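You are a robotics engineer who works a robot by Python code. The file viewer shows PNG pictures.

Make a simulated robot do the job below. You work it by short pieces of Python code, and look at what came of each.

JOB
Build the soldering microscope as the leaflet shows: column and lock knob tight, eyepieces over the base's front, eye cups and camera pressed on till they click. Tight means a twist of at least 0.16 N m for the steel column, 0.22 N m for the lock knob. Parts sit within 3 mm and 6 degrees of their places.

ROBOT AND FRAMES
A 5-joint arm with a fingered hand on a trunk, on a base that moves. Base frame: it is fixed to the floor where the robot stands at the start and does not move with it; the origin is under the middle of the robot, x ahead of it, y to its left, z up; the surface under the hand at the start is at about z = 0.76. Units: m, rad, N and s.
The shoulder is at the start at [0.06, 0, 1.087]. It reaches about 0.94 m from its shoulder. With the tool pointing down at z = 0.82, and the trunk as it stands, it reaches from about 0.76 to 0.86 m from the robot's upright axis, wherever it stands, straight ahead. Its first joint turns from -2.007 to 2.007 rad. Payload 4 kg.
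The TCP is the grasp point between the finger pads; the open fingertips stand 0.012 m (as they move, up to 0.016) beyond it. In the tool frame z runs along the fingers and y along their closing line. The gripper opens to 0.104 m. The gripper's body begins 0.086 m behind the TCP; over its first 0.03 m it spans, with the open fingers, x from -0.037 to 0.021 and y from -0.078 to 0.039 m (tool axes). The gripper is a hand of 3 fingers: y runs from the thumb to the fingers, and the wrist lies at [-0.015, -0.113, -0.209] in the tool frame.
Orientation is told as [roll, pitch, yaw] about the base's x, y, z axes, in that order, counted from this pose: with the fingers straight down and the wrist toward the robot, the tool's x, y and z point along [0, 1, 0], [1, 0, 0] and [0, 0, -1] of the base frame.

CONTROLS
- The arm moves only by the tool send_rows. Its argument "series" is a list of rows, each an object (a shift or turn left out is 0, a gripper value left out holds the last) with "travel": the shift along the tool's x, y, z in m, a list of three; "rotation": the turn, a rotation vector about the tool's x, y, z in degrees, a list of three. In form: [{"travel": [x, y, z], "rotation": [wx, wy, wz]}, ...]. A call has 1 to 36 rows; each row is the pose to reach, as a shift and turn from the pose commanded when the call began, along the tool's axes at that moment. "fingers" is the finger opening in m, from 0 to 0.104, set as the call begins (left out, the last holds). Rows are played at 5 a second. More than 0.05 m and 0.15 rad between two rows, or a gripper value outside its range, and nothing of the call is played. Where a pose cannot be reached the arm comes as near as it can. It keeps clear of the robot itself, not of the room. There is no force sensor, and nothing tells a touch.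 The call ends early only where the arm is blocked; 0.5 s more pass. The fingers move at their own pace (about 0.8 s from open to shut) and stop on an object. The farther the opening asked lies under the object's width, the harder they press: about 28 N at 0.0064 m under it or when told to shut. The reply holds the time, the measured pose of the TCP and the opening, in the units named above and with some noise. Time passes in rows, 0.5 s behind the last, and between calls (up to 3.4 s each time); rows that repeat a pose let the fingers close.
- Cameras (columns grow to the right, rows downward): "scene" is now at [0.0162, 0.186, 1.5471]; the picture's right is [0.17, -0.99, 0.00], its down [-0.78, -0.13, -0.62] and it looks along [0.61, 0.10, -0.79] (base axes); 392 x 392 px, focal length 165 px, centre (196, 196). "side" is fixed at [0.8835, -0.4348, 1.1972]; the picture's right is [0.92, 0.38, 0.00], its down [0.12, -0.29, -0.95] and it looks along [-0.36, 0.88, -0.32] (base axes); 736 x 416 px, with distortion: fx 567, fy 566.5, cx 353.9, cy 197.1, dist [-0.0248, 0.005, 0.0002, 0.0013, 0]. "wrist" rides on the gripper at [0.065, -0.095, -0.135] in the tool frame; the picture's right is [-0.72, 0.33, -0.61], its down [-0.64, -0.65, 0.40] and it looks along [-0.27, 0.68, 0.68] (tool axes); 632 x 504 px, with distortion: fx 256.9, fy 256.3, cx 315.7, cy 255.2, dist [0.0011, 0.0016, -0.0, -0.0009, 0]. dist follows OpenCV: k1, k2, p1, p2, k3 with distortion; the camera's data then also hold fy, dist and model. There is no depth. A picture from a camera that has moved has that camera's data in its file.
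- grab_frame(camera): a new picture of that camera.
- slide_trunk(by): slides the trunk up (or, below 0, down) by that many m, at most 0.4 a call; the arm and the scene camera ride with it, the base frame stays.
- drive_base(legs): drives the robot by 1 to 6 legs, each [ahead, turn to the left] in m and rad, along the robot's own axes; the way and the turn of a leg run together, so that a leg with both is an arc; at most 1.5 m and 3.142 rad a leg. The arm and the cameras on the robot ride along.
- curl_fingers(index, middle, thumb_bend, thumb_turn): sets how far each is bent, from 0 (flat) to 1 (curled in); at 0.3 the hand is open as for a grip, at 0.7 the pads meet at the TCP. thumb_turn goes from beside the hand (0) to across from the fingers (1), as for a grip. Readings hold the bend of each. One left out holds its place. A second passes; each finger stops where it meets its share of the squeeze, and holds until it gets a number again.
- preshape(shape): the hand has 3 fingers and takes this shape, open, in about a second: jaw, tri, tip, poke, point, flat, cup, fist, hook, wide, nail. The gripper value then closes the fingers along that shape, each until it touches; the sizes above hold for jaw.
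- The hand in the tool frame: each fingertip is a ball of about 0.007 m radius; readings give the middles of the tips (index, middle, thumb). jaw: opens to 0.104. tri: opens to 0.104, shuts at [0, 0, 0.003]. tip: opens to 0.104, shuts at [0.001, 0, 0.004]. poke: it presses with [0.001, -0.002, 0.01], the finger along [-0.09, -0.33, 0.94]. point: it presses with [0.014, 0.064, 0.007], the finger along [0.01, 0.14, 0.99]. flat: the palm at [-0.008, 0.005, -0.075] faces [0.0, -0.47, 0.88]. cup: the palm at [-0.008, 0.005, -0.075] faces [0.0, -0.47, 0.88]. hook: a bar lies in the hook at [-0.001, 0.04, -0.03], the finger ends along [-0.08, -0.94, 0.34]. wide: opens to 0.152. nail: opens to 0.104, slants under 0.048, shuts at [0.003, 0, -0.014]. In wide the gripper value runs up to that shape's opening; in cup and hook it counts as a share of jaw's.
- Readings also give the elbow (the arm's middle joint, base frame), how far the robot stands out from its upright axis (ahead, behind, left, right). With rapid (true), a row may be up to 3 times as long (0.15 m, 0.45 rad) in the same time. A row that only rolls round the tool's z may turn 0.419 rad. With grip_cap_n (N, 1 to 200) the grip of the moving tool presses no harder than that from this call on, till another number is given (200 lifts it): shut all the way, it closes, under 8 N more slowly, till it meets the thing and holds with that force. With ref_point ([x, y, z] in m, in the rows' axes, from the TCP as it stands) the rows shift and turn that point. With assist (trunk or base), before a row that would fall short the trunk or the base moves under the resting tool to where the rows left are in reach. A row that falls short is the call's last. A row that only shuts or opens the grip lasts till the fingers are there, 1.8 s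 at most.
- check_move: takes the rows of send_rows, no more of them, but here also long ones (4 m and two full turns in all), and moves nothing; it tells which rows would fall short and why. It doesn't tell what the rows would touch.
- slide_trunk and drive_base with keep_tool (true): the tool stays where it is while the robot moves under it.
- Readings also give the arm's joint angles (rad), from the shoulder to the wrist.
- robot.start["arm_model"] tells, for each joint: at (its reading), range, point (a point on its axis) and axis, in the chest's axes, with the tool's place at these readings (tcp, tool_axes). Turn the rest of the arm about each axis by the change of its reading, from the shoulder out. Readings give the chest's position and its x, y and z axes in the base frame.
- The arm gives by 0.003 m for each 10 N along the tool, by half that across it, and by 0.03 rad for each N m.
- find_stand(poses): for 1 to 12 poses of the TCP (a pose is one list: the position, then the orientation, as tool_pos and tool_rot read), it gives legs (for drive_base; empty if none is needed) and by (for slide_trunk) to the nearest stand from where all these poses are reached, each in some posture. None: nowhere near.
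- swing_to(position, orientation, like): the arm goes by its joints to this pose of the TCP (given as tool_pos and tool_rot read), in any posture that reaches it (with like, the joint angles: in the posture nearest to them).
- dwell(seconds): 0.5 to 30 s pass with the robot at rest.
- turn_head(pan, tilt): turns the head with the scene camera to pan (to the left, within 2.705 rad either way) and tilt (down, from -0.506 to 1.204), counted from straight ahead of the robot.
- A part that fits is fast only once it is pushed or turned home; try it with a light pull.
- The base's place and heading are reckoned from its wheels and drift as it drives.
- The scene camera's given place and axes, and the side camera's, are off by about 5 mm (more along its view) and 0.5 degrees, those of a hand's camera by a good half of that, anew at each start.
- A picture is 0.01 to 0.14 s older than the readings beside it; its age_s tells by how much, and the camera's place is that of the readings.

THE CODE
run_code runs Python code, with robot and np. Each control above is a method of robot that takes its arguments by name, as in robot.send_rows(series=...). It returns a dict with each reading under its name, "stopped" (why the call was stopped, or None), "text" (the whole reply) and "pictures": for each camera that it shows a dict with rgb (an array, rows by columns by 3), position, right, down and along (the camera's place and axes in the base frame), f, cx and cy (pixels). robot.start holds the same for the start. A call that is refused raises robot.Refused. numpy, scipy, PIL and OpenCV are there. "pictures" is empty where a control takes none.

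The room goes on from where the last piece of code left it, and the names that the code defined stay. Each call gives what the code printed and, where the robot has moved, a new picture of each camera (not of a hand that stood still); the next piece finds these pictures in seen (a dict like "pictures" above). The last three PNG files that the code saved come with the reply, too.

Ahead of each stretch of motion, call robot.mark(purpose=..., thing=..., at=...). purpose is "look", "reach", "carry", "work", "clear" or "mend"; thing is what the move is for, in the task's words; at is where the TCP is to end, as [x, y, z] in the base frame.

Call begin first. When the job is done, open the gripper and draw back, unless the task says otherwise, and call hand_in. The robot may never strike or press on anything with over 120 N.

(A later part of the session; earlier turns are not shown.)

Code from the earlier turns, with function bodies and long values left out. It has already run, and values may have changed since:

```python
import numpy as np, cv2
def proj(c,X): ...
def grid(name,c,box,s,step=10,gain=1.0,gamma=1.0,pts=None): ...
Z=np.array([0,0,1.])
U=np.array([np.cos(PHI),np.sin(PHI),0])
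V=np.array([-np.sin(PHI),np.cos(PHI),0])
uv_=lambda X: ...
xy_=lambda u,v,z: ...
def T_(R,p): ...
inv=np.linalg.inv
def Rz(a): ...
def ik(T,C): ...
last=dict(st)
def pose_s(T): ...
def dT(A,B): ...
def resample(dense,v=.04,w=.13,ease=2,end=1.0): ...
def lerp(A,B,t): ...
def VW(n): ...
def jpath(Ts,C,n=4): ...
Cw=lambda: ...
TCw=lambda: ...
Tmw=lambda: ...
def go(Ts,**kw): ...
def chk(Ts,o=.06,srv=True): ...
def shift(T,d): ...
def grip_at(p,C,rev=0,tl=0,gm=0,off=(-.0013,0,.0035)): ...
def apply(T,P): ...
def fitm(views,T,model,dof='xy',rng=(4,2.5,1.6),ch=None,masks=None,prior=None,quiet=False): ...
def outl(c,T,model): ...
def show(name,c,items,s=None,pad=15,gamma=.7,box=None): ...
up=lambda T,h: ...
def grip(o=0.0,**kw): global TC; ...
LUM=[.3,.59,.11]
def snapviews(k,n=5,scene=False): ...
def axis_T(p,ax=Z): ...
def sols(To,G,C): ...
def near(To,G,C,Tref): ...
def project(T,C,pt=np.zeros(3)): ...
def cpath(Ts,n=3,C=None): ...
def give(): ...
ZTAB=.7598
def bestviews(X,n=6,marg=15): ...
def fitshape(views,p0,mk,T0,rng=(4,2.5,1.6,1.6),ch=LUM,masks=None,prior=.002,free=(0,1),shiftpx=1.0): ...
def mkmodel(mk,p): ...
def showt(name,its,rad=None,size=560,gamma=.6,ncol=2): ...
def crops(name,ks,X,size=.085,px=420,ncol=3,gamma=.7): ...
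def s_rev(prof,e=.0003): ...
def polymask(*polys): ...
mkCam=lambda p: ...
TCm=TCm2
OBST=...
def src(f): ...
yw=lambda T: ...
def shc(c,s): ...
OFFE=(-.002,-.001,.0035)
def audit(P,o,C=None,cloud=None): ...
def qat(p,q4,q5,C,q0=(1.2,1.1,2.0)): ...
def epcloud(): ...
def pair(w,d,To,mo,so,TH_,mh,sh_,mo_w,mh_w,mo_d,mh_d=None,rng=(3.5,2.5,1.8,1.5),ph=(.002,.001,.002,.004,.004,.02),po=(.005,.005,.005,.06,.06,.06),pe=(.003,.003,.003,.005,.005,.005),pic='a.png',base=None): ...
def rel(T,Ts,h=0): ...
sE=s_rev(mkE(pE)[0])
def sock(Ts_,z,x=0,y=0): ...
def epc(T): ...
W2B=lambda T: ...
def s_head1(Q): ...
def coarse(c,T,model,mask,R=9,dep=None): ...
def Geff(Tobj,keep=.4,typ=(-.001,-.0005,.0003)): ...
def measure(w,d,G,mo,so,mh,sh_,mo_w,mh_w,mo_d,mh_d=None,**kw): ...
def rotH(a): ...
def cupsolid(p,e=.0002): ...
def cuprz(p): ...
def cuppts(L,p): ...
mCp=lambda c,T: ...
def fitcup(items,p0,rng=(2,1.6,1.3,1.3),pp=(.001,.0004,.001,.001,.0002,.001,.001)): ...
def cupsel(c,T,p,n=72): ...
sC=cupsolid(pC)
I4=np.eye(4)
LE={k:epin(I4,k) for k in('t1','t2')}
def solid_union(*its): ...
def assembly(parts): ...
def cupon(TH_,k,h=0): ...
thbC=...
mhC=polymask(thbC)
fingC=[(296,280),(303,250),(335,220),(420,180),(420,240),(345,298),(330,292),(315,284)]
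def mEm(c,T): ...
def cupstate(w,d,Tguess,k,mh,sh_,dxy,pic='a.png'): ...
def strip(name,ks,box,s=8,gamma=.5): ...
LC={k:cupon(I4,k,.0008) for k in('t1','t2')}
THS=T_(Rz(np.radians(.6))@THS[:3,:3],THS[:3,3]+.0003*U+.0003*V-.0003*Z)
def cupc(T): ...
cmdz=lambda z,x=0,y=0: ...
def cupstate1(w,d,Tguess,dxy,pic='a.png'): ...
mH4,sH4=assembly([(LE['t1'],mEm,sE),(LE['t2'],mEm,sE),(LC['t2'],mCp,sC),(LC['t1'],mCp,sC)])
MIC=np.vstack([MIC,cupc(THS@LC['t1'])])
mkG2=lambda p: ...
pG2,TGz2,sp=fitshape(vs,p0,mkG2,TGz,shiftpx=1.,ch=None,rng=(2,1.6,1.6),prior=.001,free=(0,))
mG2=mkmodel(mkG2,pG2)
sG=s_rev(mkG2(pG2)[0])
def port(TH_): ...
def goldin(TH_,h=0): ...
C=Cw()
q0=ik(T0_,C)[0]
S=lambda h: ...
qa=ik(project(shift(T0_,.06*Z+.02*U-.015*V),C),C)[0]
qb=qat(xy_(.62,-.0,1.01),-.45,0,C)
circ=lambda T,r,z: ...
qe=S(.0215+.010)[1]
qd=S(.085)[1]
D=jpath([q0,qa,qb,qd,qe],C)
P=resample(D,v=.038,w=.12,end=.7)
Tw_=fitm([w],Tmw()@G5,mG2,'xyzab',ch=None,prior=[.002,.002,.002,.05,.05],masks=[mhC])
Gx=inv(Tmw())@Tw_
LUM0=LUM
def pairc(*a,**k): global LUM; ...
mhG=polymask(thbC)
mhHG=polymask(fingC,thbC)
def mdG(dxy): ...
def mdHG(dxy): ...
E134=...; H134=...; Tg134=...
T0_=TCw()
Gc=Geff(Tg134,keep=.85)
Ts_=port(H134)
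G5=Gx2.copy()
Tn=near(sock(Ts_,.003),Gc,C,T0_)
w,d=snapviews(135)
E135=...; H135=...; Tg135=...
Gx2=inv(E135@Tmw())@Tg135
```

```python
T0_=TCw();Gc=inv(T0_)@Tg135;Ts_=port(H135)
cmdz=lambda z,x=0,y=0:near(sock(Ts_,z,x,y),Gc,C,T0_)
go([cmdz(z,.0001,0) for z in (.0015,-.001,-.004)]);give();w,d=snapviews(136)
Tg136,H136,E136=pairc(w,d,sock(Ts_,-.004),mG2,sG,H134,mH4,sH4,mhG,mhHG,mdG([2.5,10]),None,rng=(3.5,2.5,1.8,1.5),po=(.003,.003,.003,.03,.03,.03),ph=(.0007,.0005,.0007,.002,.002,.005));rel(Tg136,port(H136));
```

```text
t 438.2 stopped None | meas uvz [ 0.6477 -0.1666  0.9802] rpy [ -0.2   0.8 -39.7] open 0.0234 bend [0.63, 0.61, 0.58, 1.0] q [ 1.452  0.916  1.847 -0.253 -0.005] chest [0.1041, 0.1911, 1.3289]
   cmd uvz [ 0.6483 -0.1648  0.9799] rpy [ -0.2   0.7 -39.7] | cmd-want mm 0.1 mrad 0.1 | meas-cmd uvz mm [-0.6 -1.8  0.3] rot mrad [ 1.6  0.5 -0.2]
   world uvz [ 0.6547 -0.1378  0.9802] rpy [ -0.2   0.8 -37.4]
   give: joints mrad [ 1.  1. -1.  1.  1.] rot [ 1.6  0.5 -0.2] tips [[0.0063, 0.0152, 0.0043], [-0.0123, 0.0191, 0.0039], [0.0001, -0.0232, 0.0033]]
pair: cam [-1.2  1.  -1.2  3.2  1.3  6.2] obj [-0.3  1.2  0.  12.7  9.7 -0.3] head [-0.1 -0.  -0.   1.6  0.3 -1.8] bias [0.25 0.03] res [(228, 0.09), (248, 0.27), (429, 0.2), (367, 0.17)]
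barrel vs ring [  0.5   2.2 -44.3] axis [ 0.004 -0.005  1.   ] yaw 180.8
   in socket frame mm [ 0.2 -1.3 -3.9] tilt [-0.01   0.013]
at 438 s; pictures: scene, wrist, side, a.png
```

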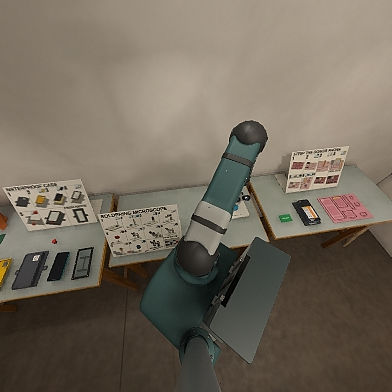

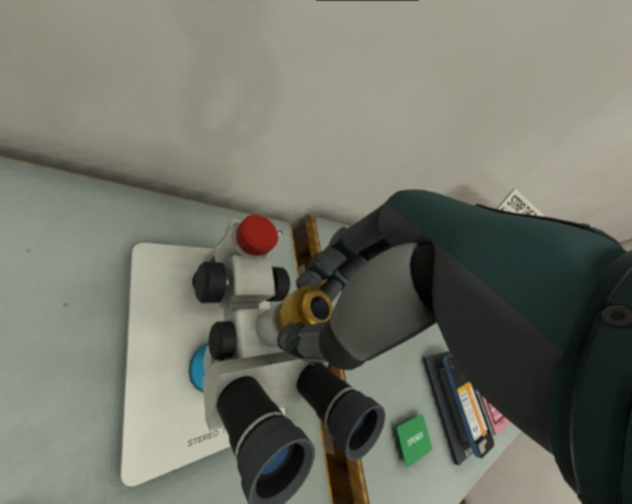

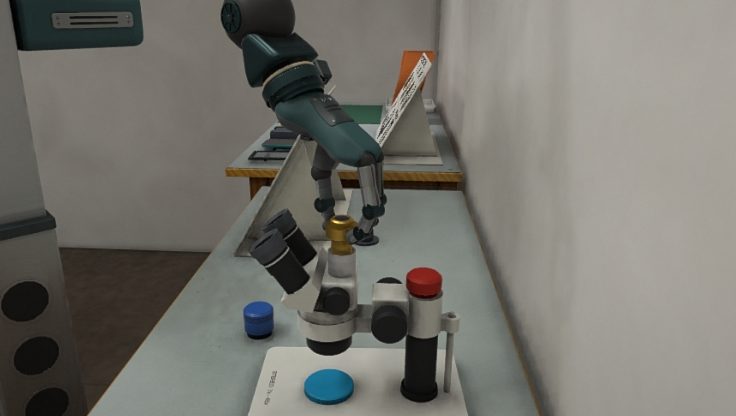

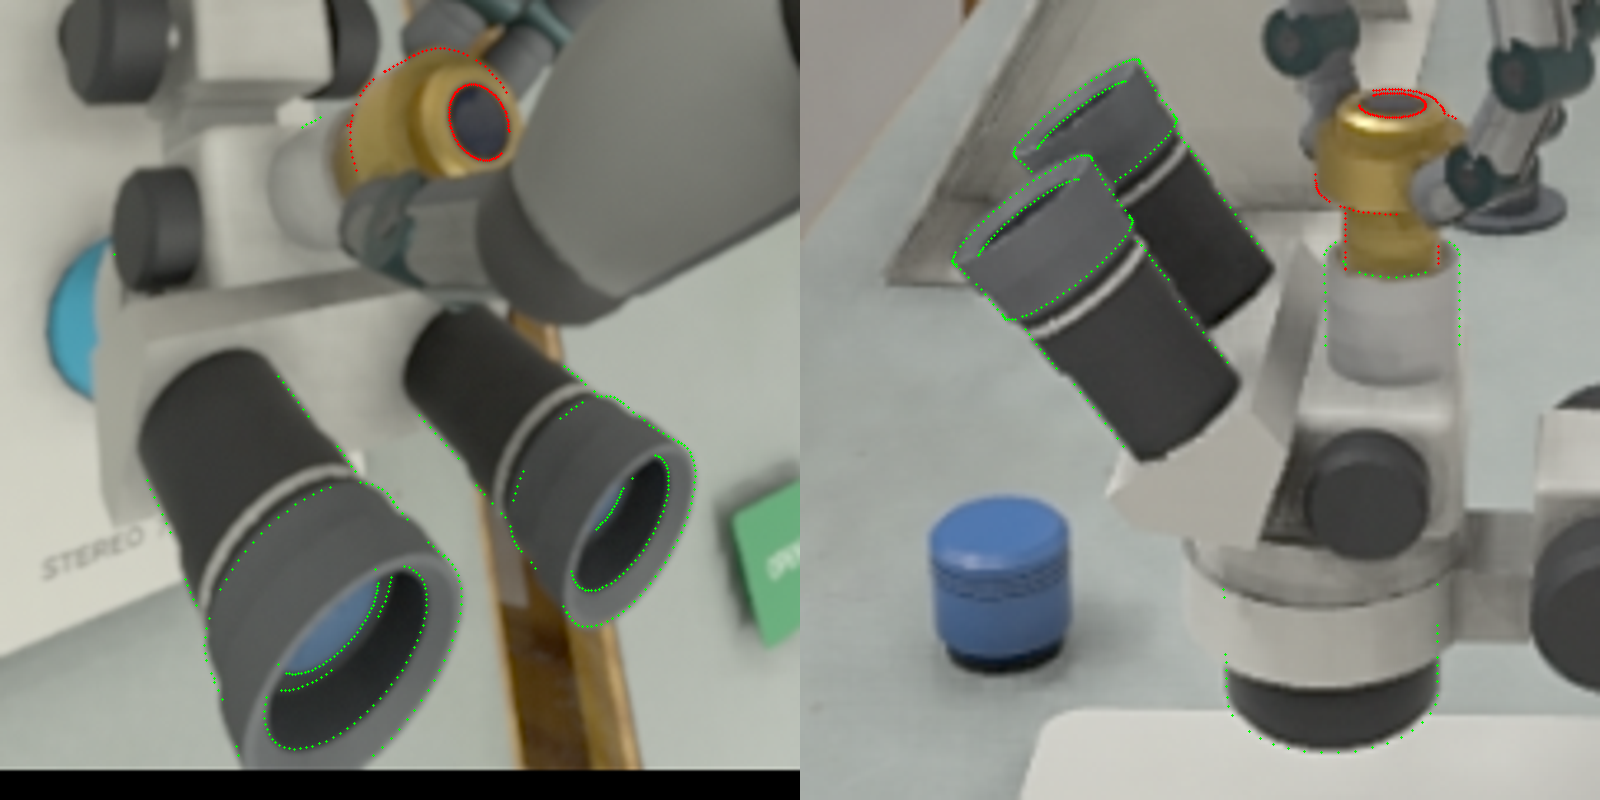

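```python
P=[cmdz(z,0,.0005) for z in (-.008,-.013,-.018,-.021,-.023)]
robot.mark(purpose='work',thing='camera adapter',at=W2B(P[-1]))
go(P);give();w,d=snapviews(137)
Tg137,H137,E137=pairc(w,d,sock(Ts_,-.0215),mG2,sG,H134,mH4,sH4,mhG,mhHG,mdG([2.5,25]),mdHG([2.5,25]),rng=(3.5,2.5,1.8,1.5),po=(.003,.003,.003,.03,.03,.03),ph=(.0007,.0005,.0007,.002,.002,.005));rel(Tg137,port(H137));
```

```text
t 439.5 stopped None | meas uvz [ 0.6471 -0.1659  0.9633] rpy [ -0.1   0.9 -39.7] open 0.0234 bend [0.63, 0.61, 0.58, 1.0] q [ 1.452  0.963  1.826 -0.279 -0.005] chest [0.104, 0.1911, 1.329]
   cmd uvz [ 0.6482 -0.1654  0.9611] rpy [ -0.2   0.8 -39.7] | cmd-want mm 0.2 mrad 0.2 | meas-cmd uvz mm [-1.  -0.5  2.1] rot mrad [2.8 0.  0.6]
   world uvz [ 0.6541 -0.137   0.9633] rpy [ -0.1   0.9 -37.3]
   give: joints mrad [ 0. -1.  2.  1.  1.] rot [2.8 0.  0.6] tips [[0.0063, 0.0152, 0.0043], [-0.0123, 0.0191, 0.0039], [0.0001, -0.0232, 0.0033]]
pair: cam [-0.5  0.7 -1.1  1.  -2.5  8.9] obj [  0.4   1.1   0.3  27.  -13.3  -0.3] head [-0.1  0.   0.1  1.8 -0.4 -1.1] bias [0.33 0.11] res [(232, 0.07), (231, 0.17), (348, 0.16), (342, 0.17)]
barrel vs ring [  0.5   2.2 -44.2] axis [ 0.003 -0.005  1.   ] yaw 180.8
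   in socket frame mm [ -0.8  -1.4 -21.2] tilt [0.012 0.027]
at 439 s; pictures: scene, wrist, side, a.png
```

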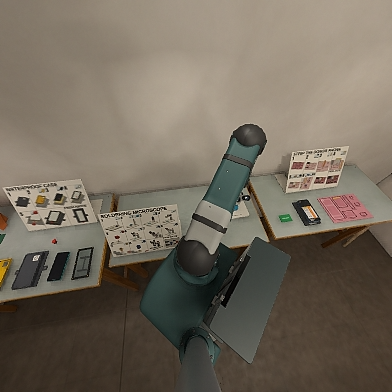

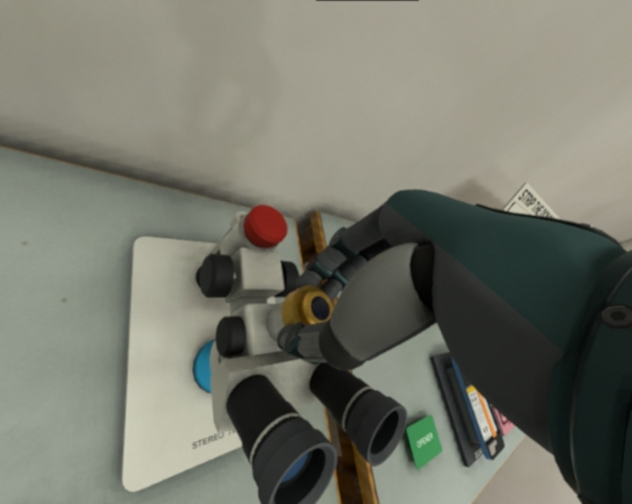

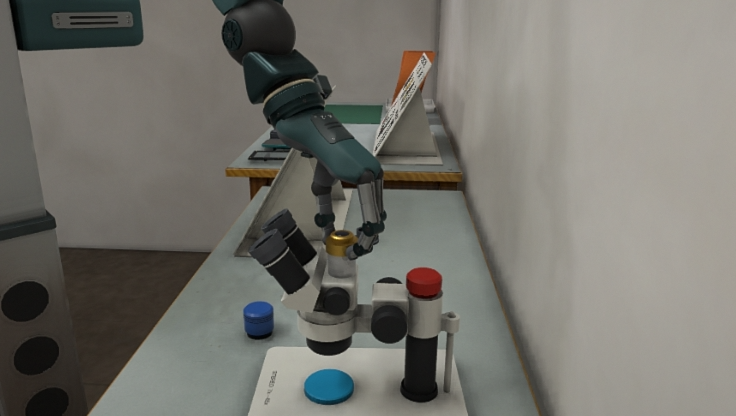

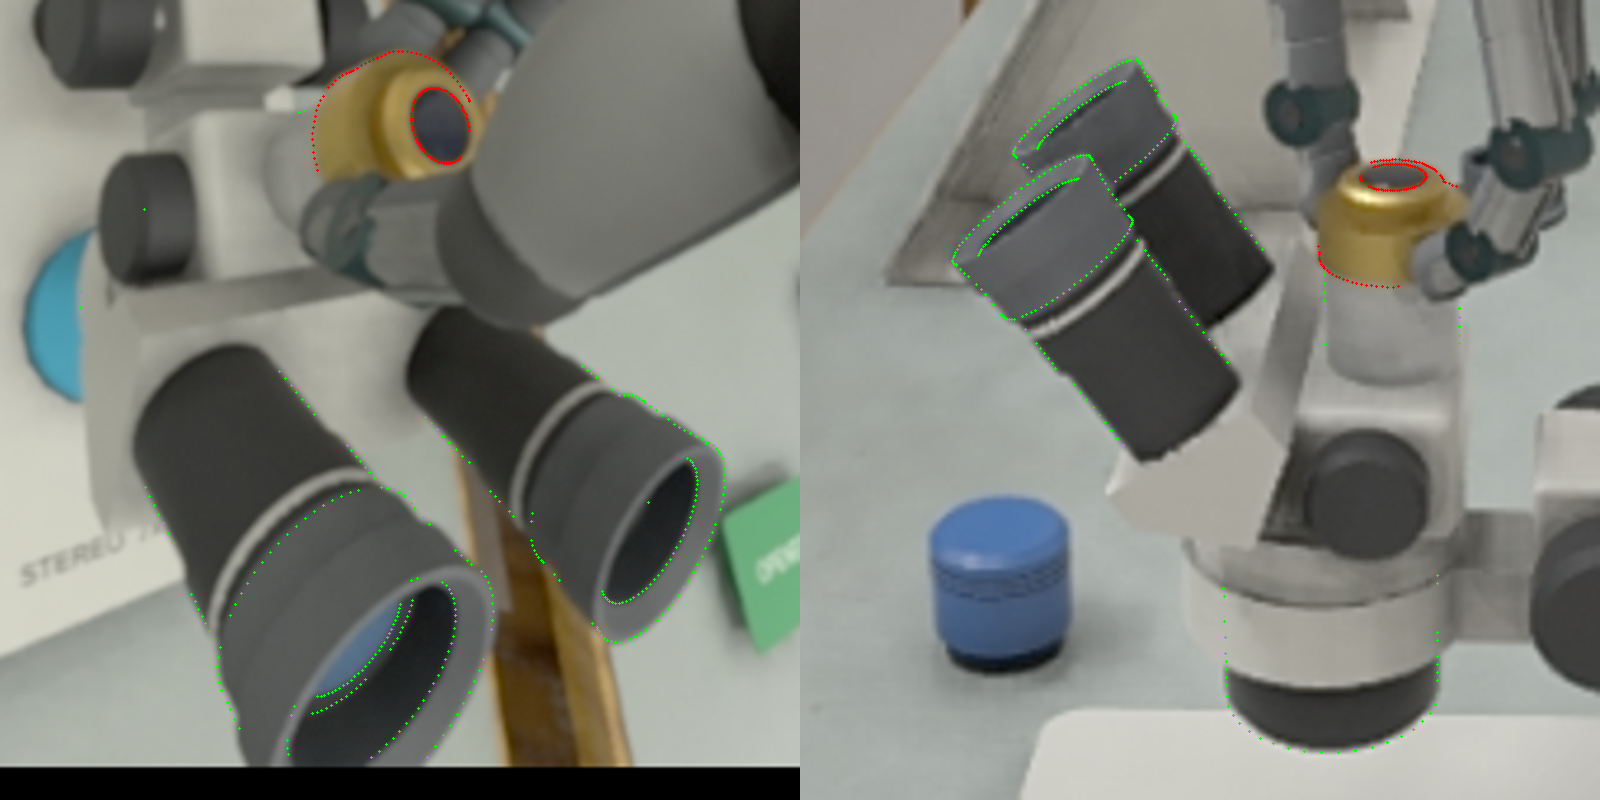

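```python
HELD=None
Pout=[cmdz(z,0,.0005) for z in (-.022,-.018,-.006,.012)]
robot.mark(purpose='clear',thing='camera adapter',at=W2B(Pout[-1]))
go(Pout,fingers=.052);w,d=snapviews(138)
LG=goldin(I4)
def mGm(c,T):
    M=mG2(c,T);return M[M[:,2]>.021]
mH5,sH5=assembly([(LE['t1'],mEm,sE),(LE['t2'],mEm,sE),(LC['t2'],mCp,sC),(LC['t1'],mCp,sC),(LG,mGm,sG)])
THS=T_(Rz(np.radians(-.2))@THS[:3,:3],THS[:3,3]+.0003*U+.0003*V)
grid('b.png',d,(300,200,390,290),10,10,gamma=.55,pts=[(outl(d,THS,mH5),(255,0,0))])
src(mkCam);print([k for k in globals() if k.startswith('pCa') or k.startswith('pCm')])
X=TCm[:3,3]+[0,0,.02];b=[r for r in bestviews(X) if r[1][1:].isdigit() and int(r[1][1:])>76];print([(r[1],r[0]) for r in b[:12]]);crops('c.png',[r[1] for r in b[:11]]+['D130'],X,size=.036,px=300,ncol=4,gamma=.6)
```

```text
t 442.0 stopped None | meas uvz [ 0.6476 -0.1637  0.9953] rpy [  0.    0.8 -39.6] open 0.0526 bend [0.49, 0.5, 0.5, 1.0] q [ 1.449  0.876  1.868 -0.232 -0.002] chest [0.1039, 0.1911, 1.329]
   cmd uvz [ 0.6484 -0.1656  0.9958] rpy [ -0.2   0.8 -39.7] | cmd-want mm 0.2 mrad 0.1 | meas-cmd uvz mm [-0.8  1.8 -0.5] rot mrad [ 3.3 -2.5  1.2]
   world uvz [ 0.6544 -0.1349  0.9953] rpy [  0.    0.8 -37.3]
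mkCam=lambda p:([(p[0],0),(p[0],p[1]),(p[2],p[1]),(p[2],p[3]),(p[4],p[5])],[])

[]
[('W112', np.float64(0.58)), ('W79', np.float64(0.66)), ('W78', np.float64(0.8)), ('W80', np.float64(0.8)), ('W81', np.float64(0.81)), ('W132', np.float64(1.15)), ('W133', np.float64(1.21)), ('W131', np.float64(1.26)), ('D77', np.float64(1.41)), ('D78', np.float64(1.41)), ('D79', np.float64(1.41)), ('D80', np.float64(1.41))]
at 442 s; pictures: scene, wrist, side, b.png, c.png
```

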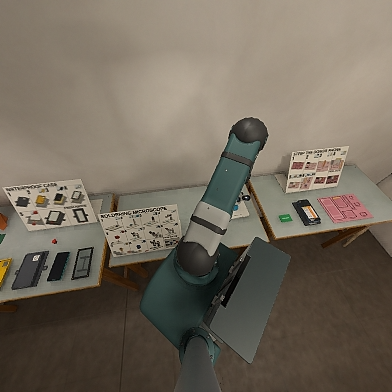

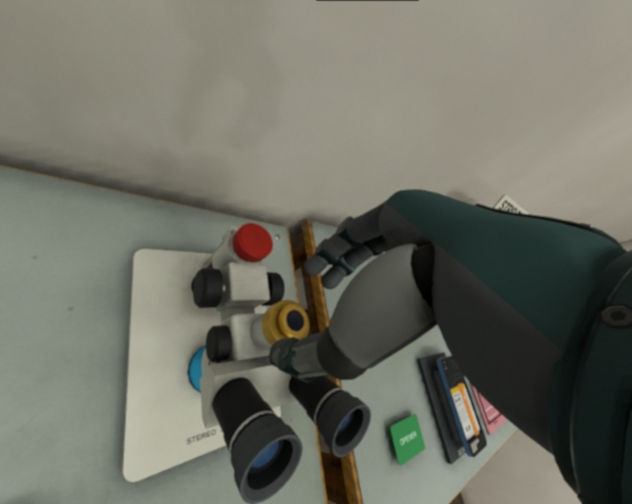

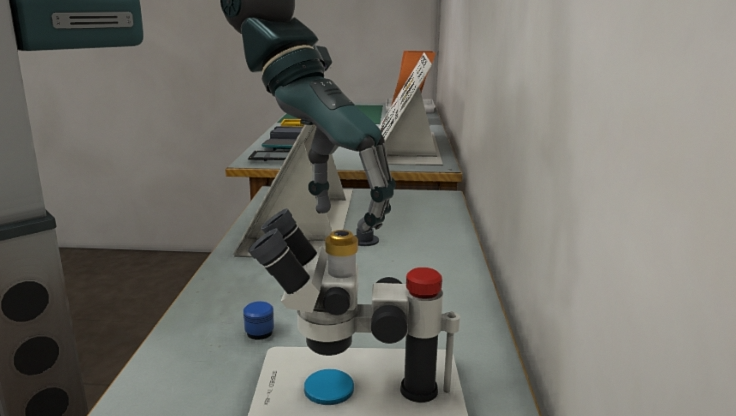

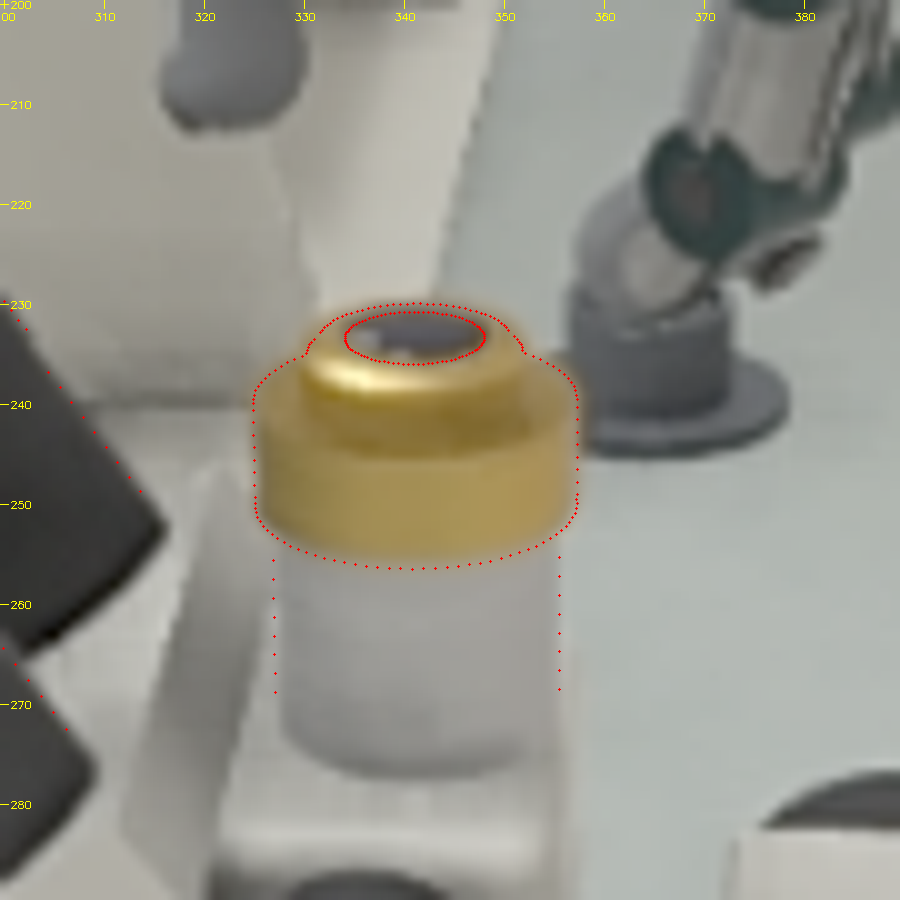

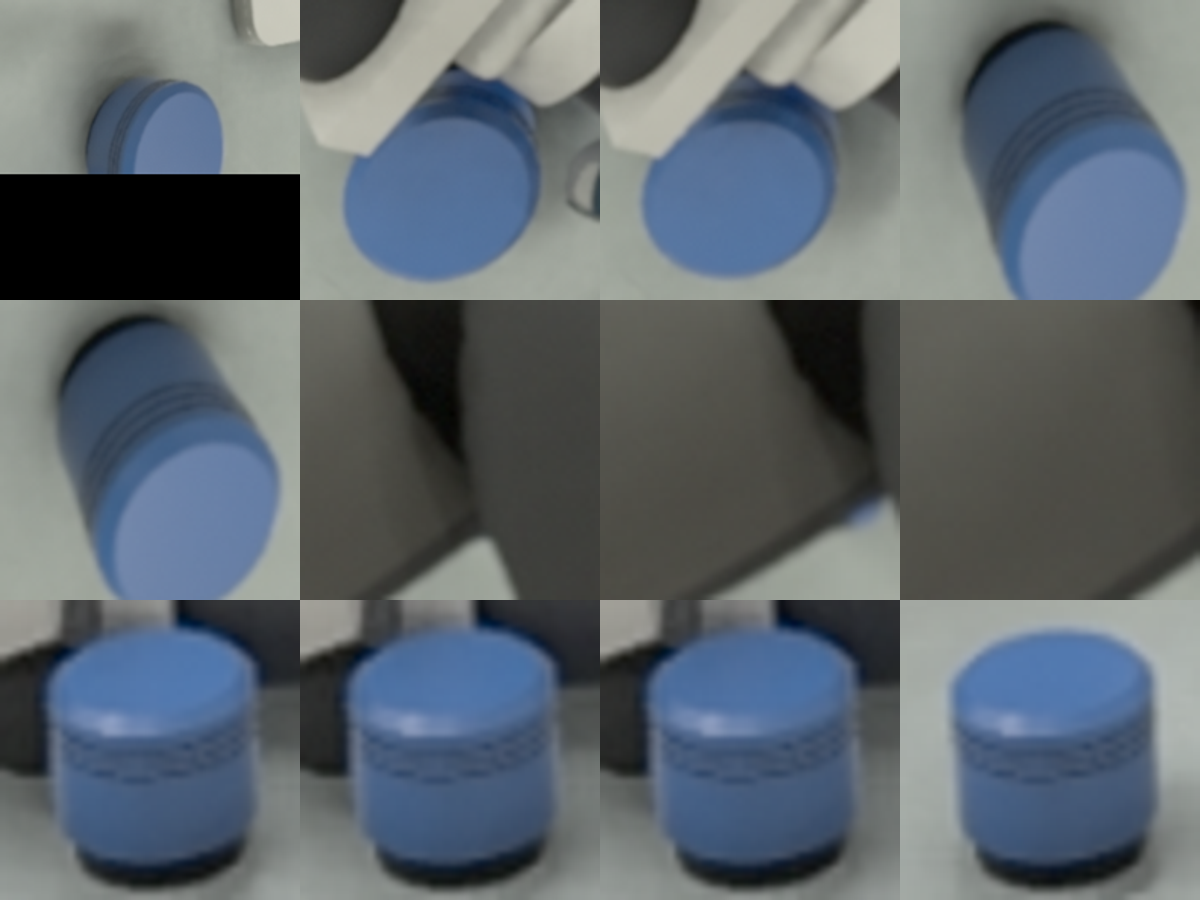

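```python
pG2[4]=.012;mG2=mkmodel(mkG2,pG2);sG=s_rev(mkG2(pG2)[0])
mkCm=lambda p:([(p[0],0),(p[0],p[1]),(p[2],p[1]),(p[2],p[3]),(p[4],p[5])],[2])
p0=[.018,.008,.0207,.0375,.0185,.041];m0=mkmodel(mkCm,p0);TCz=axis_T(xy_(.517,-.002,ZTAB))
vs=[coarse(VW(k),TCz,m0,None,R=5)[0] for k in('W80','W81','W112')]+[VW('D130'),VW('D138')]
pCm,TCz,sp=fitshape(vs,p0,mkCm,TCz,shiftpx=1.,ch=LUM,rng=(2,1.6,1.6),prior=.001,free=(0,))
mCm=mkmodel(mkCm,pCm);sCm=s_rev(mkCm(pCm)[0])
showt('a.png',[(shc(c,s),[(TCz,mCm)]) for c,s in zip(vs,sp)][:4],size=500,ncol=2)
MIC=np.vstack([MIC,apply(THS@LG,np.array([[r*np.cos(a),r*np.sin(a),z] for r,z in ((.0173,.0215),(.0173,.0336),(.012,.04)) for a in np.linspace(0,2*np.pi,20,endpoint=False)]))])
C=Cw();T0_=TCw();q0=ik(T0_,C)[0]
TgK=grip_at(TCz[:3,3]+[0,0,.022]+.002*U,C,0,0,0,off=OFFE);print(pose_s(TgK),np.round(ik(TgK,C)[0],2))
qh=ik(project(up(TgK,.052),C),C)[0];qc=ik(project(shift(TgK,.12*Z+.005*U+.01*V),C),C)[0]
qd=ik(project(shift(T0_,.035*Z+.02*V),C),C)[0];qm=qat(xy_(.58,-.0,1.02),-.55,0,C)
D=jpath([q0,qd,qm,qc,qh],C);P=resample(D,v=.042,w=.13);audit(P+[TgK],.062);chk(P+[TgK],.062)
```

```text
coarse px 3.0 0.0 cam moves [-1.1  2.1 -0.7]
coarse px 2.0 -1.5 cam moves [-1.8  0.9 -0.4]
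coarse px -0.5 -4.0 cam moves [-2.  -0.8 -0.8]
shape mm [17.7  8.3 20.7 38.  18.3 40.5] uvz [ 0.517  -0.002   0.7598] px [ 0.1 -0.  -0.4 -0.1  0.4 -0.4  0.1  0.1  0.1  0.1] res 0.11
uvz [ 0.5209 -0.0009  0.7853] rpy [  0.    0.  -33.9] [ 1.39  1.42  2.04 -0.96 -0.  ]
u v z | leaflet wall mic parts table
[[ 656 -131 1007  277  166   36  234  236]
 [ 652 -112 1022  268  169   43  239  251]
 [ 635  -78 1023  237  186   46  226  252]
 [ 614  -46 1020  207  206   62  213  249]
 [ 591  -18 1008  179  229   59  196  236]
 [ 568   -2  981  156  252   56  169  210]
 [ 551    2  947  142  269   48  135  176]
 [ 536    4  912  134  285   49  100  141]
 [ 525    3  875  129  295   55   64  104]
 [ 523    0  850  126  298   58   40   79]
 [ 521   -1  837  125  300   61   28   67]
 [ 521   -1  785  118  300   77    4   15]]
rows 12 leaflet 0.118 wall 0.166 oop 0.0001 limit 0.22 q4min 1.89
every row is in reach
at 442 s; pictures: scene, wrist, side, a.png
```

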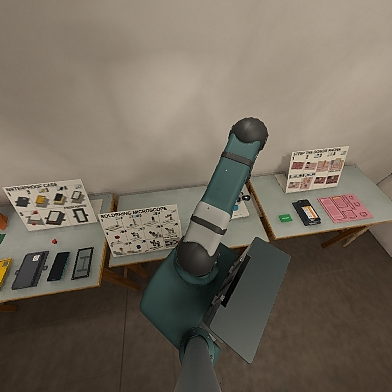

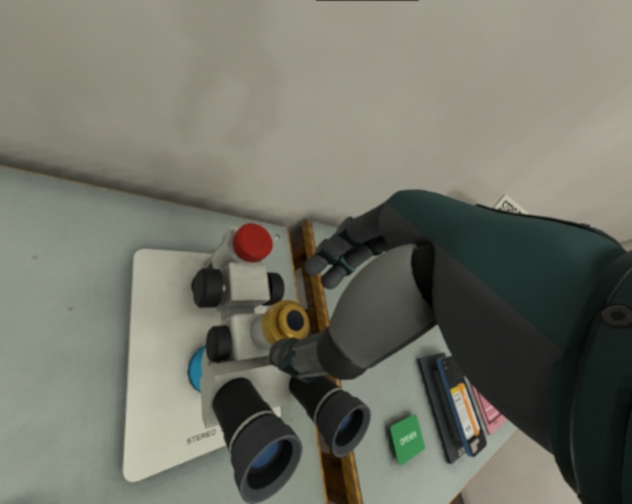

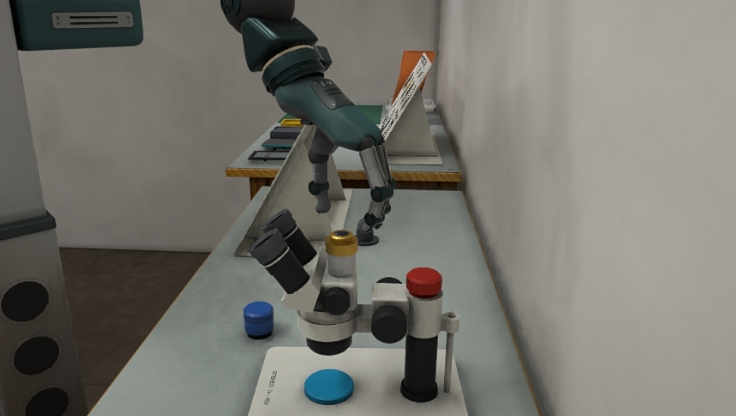

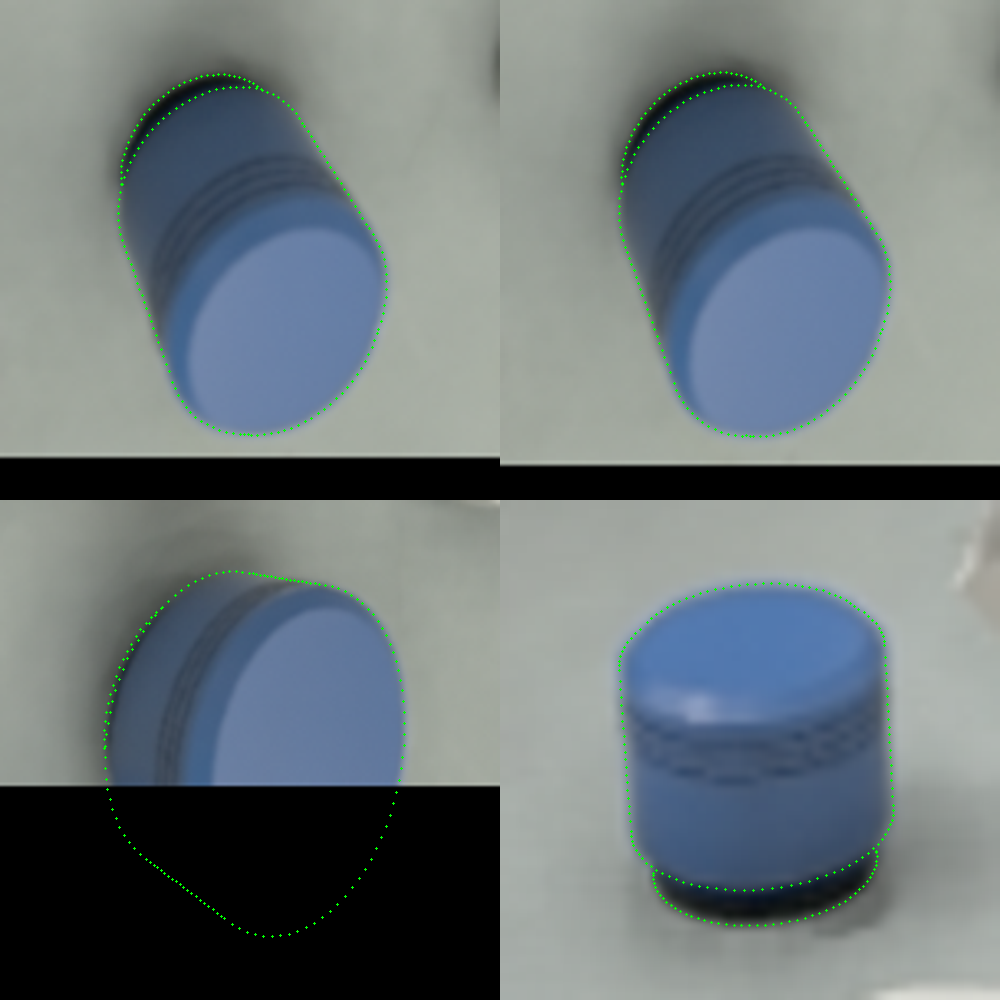

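```python
robot.mark(purpose='reach',thing='camera',at=W2B(TgK))
go(P,fingers=.062);w,d=snapviews(139)
mthumb2=polymask([(262,350),(276,338),(325,330),(330,300),(420,200),(640,200),(640,510),(262,390)])
w_,E_=coarse(w,TCz,mCm,mthumb2,R=7)
TCw_=fitm([w],inv(E_)@TCz,mCm,'xyz',ch=LUM,masks=[mthumb2],rng=(3,2,1.5),prior=[.005,.005,.001])
show('a.png',w,[(TCw_,mCm)],pad=40)
```

```text
t 444.7 stopped None | meas uvz [ 0.5207 -0.0242  0.8378] rpy [  0.1  -0.1 -35.9] open 0.0608 bend [0.46, 0.46, 0.48, 1.0] q [ 1.382  1.265  2.168 -0.941 -0.002] chest [0.1039, 0.1911, 1.329]
   cmd uvz [ 0.5199 -0.0245  0.8376] rpy [  0.    0.  -36.2] | cmd-want mm 0.4 mrad 0.6 | meas-cmd uvz mm [0.8 0.2 0.1] rot mrad [-1.1 -2.5  5.1]
   world uvz [ 0.522  -0.0006  0.8378] rpy [  0.1  -0.1 -33.6]
coarse px 0.0 -2.5 cam moves [-1.8 -0.3 -0.8]
fit xyz moved [ 0.3 -0.   0.1] bias [-0.] med res 0.20 n [149] -> uvz [ 0.5191 -0.0017  0.7607] axis [0. 0. 1.]
a.png box (196, 256, 341, 396) s 6
at 445 s; pictures: scene, wrist, side, a.png
```

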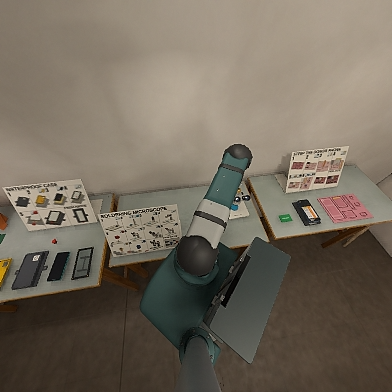

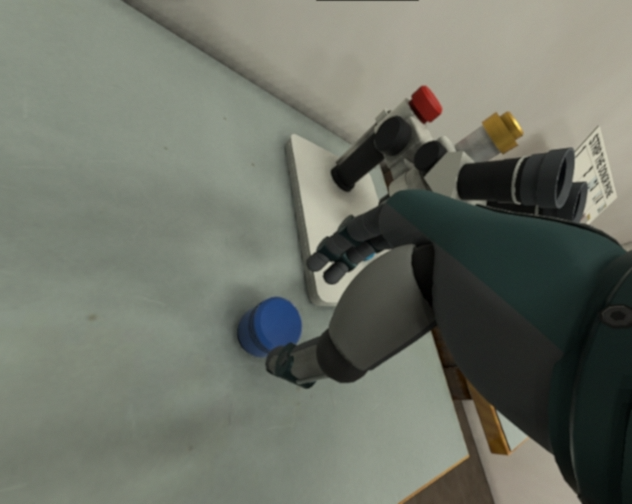

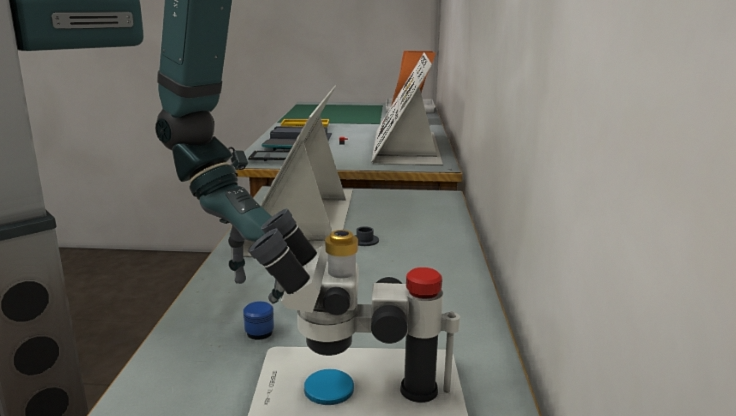

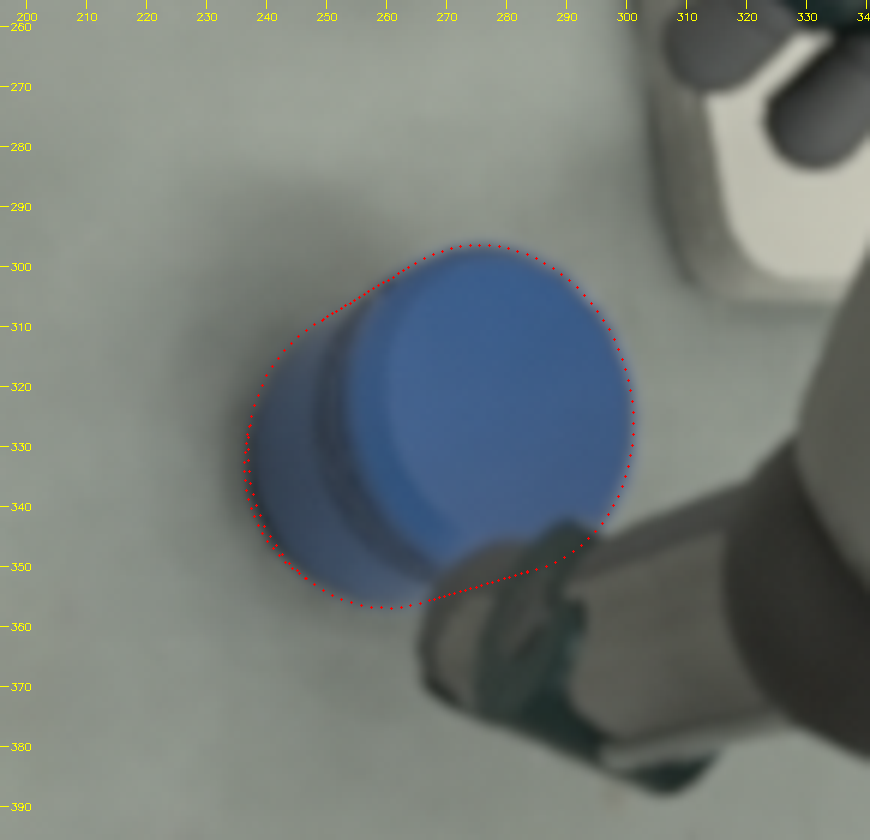

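```python
C=Cw();T0_=TCw();bias=Tmw()[:3,3]-T0_[:3,3]
p=np.r_[TCw_[:2,3],ZTAB+.0245]-.5*bias*[1,1,0]
TgK=grip_at(p,C,0,0,0,off=(-.0015,-.0005,.0035))
P=resample(cpath([T0_,project(up(TgK,.03),C),TgK],2),v=.018,ease=1,end=.7)
go(P);w,d=snapviews(140)
w_,E_=coarse(w,TCz,mCm,mthumb2,R=7);T140=fitm([w],inv(E_)@TCz,mCm,'xyz',ch=LUM,masks=[mthumb2],rng=(3,2,1.5),prior=[.005,.005,.002])
print('body centre in tool',np.round(1000*apply(inv(Tmw()),apply(T140,[0,0,.024])),1));show('a.png',w,[(T140,mCm)],pad=40)
grid('b.png',d,(220,280,300,350),12,10,gamma=.6,pts=[(proj(d,apply(Tmw(),np.array(last['fingertips']))),(255,0,0))])
```

```text
t 446.2 stopped None | meas uvz [ 0.5183 -0.0248  0.7868] rpy [ -0.2  -0.1 -36. ] open 0.0608 bend [0.46, 0.46, 0.48, 1.0] q [ 1.386  1.417  2.04  -0.963 -0.003] chest [0.1039, 0.1911, 1.329]
   cmd uvz [ 0.5184 -0.0244  0.7875] rpy [ -0.   -0.  -36.3] | cmd-want mm 0.3 mrad 0.9 | meas-cmd uvz mm [-0.1 -0.4 -0.7] rot mrad [-2.9 -0.3  5.7]
   world uvz [ 0.5196 -0.0013  0.7868] rpy [ -0.2  -0.1 -33.6]
coarse px 0.0 -2.0 cam moves [-1.2 -0.2 -0.5]
fit xyz moved [-1.2  2.3  3.6] bias [-0.] med res 0.32 n [102] -> uvz [0.517  0.0005 0.764 ] axis [0. 0. 1.]
body centre in tool [ 0.1 -3.2 -1.1]
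a.png box (224, 230, 384, 385) s 5
at 446 s; pictures: scene, wrist, side, a.png, b.png
```

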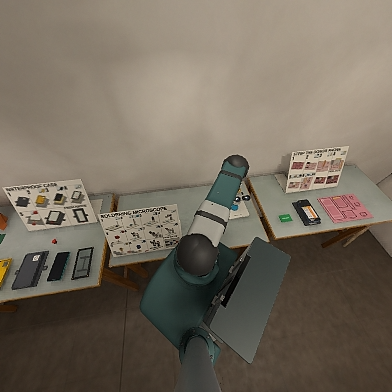

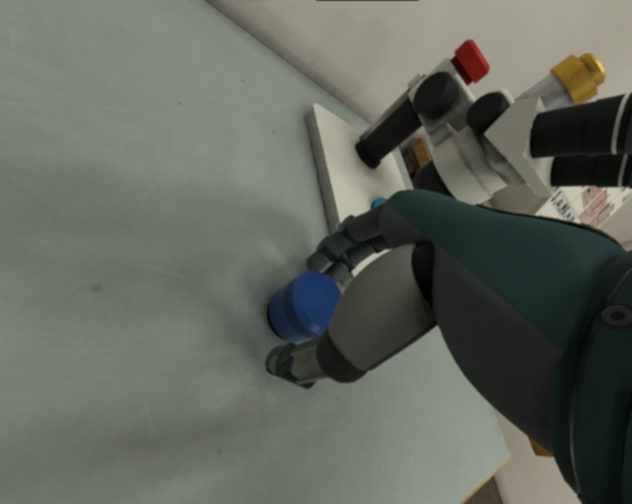

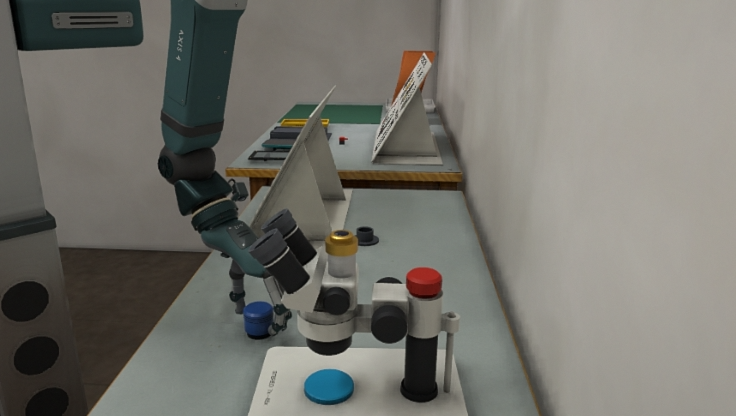

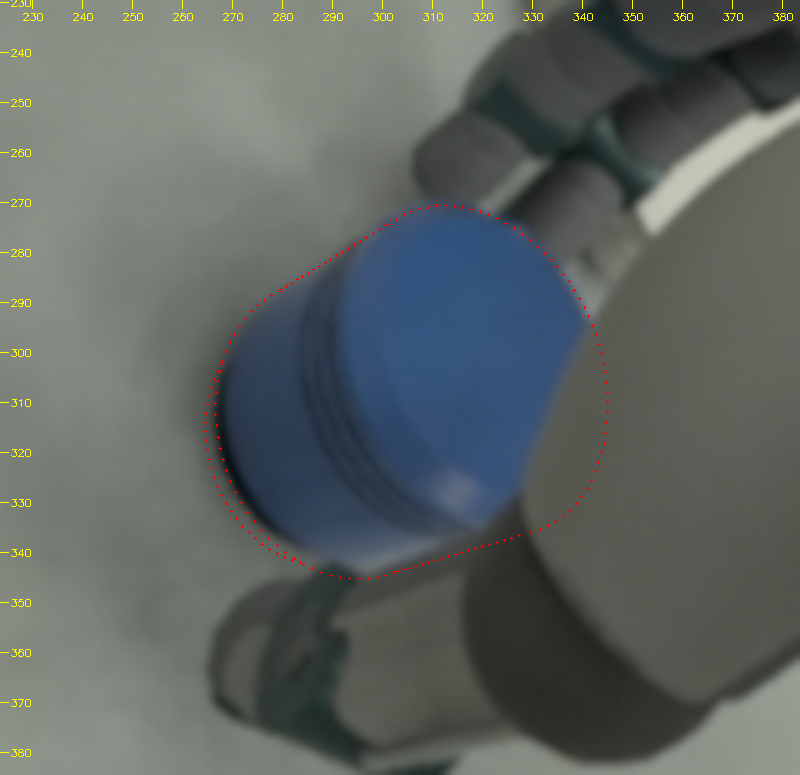

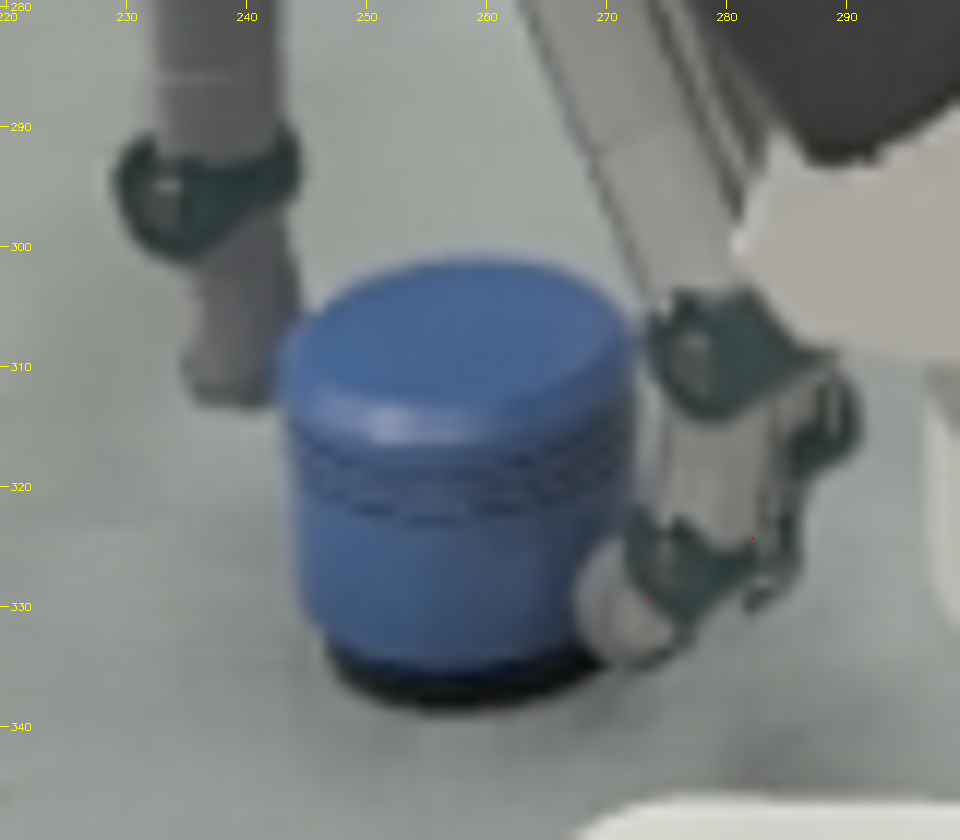

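```python
mCmo=lambda c,T:(lambda M:M[M[:,2]>.008])(mCm(c,T))
T140=fitm([w],shift(TCw_,[0,0,0]),mCmo,'xyz',ch=LUM,masks=[mthumb2],rng=(2,1.5,1.5),prior=[.002,.002,.001]);Gpre=inv(Tmw())@T140;print(np.round(1000*apply(Gpre,[0,0,.024]),1))
grip(0.0,grip_cap_n=20)
def camon(TH_,h=0): return goldin(TH_)@T_(np.eye(3),[0,0,pG2[3]+h])
Tg=TCw();P=[Tg]*2+[project(up(Tg,h),C) for h in (.004,.012,.025)]
robot.mark(purpose='carry',thing='camera',at=W2B(camon(THS,.028)))
go(P);print(last['fingertips']);w,d=snapviews(141)
thbK=[(270,345),(280,328),(298,322),(312,325),(326,322),(333,298),(345,276),(420,200),(640,200),(640,510),(440,510),(440,385),(270,385)]
mhK=polymask(thbK)
Tk141=fitm([w],Tmw()@Gpre,mCmo,'xyzab',ch=LUM,prior=[.002,.002,.002,.03,.03],masks=[mhK],rng=(3,2,1.5))
Td=fitm([d],Tk141,mCm,'xzb',ch=LUM,masks=[polymask([(260,305),(290,280),(290,322),(262,322)],[(225,270),(246,270),(246,300),(225,300)])])
G6=inv(Tmw())@Tk141;print('in tool',np.round(1000*apply(G6,[0,0,.024]),1),np.round(G6[:3,2],3));showt('a.png',[(w,[(Tk141,mCm)]),(d,[(Td,mCm)])])
OBST.clear();OBST['far']=(np.array([2,2,0.]),.01,.01)
HELD=(apply(G6,np.array([[0,0,.018],[0,0,.025]])),np.array([.0245,.024]))
C=Cw();T0_=TCw();q0=ik(T0_,C)[0]
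S=lambda h:sols(camon(THS,h)@T_(np.eye(3),[-.001,0,0]),G6,C)[0]
qe=S(.0067+.009)[1];qd=S(.06)[1];print(np.round(qe,2),np.round(qd,2))
qa=ik(project(shift(T0_,.11*Z+.005*V),C),C)[0];qb=qat(xy_(.58,-.0,1.045),-.5,0,C)
D=jpath([q0,qa,qb,qd,qe],C);P=resample(D,v=.04,w=.12,end=.7);audit(P,.042);chk(P,.042)
```

```text
fit xyz moved [-2.   2.1  3. ] bias [0.] med res 0.30 n [97] -> uvz [0.5171 0.0004 0.7638] axis [0. 0. 1.]
[ 0.  -3.1 -0.9]
t 447.8 stopped None | meas uvz [ 0.5183 -0.0248  0.7867] rpy [ -0.2  -0.2 -36. ] open 0.0347 bend [0.58, 0.57, 0.56, 1.0] q [ 1.386  1.415  2.042 -0.963 -0.003] chest [0.104, 0.1911, 1.3289]
   tips [[0.0061, 0.024, 0.0034], [-0.0107, 0.0245, 0.0044], [-0.0005, -0.0263, 0.0029]]
t 449.4 stopped None | meas uvz [ 0.518  -0.0261  0.8137] rpy [ -0.1  -0.1 -36. ] open 0.0333 bend [0.58, 0.58, 0.55, 1.0] q [ 1.388  1.337  2.112 -0.955 -0.005] chest [0.1041, 0.1911, 1.3289]
   cmd uvz [ 0.5186 -0.0244  0.8126] rpy [ -0.   -0.  -36.3] | cmd-want mm 0.2 mrad 0.3 | meas-cmd uvz mm [-0.6 -1.7  1.1] rot mrad [-0.4 -0.1  4.8]
   world uvz [ 0.5194 -0.0026  0.8137] rpy [ -0.1  -0.1 -33.7]
[[0.0061, 0.024, 0.0034], [-0.0107, 0.0245, 0.0044], [-0.0005, -0.0263, 0.0029]]
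fit xyzab moved [ -2.3  -0.3   1.7 -58.9   2.4] bias [0.] med res 0.28 n [90] -> uvz [ 0.5145 -0.001   0.7923] axis [0.003 0.056 0.998]
fit xzb moved [   1.4   -1.9 -104.4] bias [-0.] med res 0.39 n [64] -> uvz [ 0.5159 -0.001   0.7904] axis [-0.101  0.056  0.993]
in tool [-0.3 -5.6 -2.6] [ 0.047 -0.028 -0.998]
[ 1.47  0.87  1.85 -0.2   0.08] [ 1.47  0.76  1.89 -0.12  0.08]
u v z | leaflet wall mic parts table
[[ 522   -1  825  123  303   65 2330   38]
 [ 524   -2  851  128  301   60 2329   64]
 [ 525    0  890  135  300   52 2330  102]
 [ 533    0  928  142  292   46 2326  140]
 [ 547   -1  964  152  278   51 2318  176]
 [ 564   -4  998  167  261   61 2308  211]
 [ 586  -18 1026  191  239   66 2301  238]
 [ 610  -45 1039  219  216   56 2301  252]
 [ 629  -79 1042  249  198   49 2305  254]
 [ 644 -114 1040  281  183   44 2305  253]
 [ 654 -140 1030  302  174   33 2307  243]
 [ 654 -143 1011  296  174   14 2304  223]
 [ 654 -142 1001  291  174    5 2302  213]]
rows 13 leaflet 0.123 wall 0.174 oop 0.0001 limit 0.18 q4min 1.85
every row is in reach
at 449 s; pictures: scene, wrist, side, a.png
```

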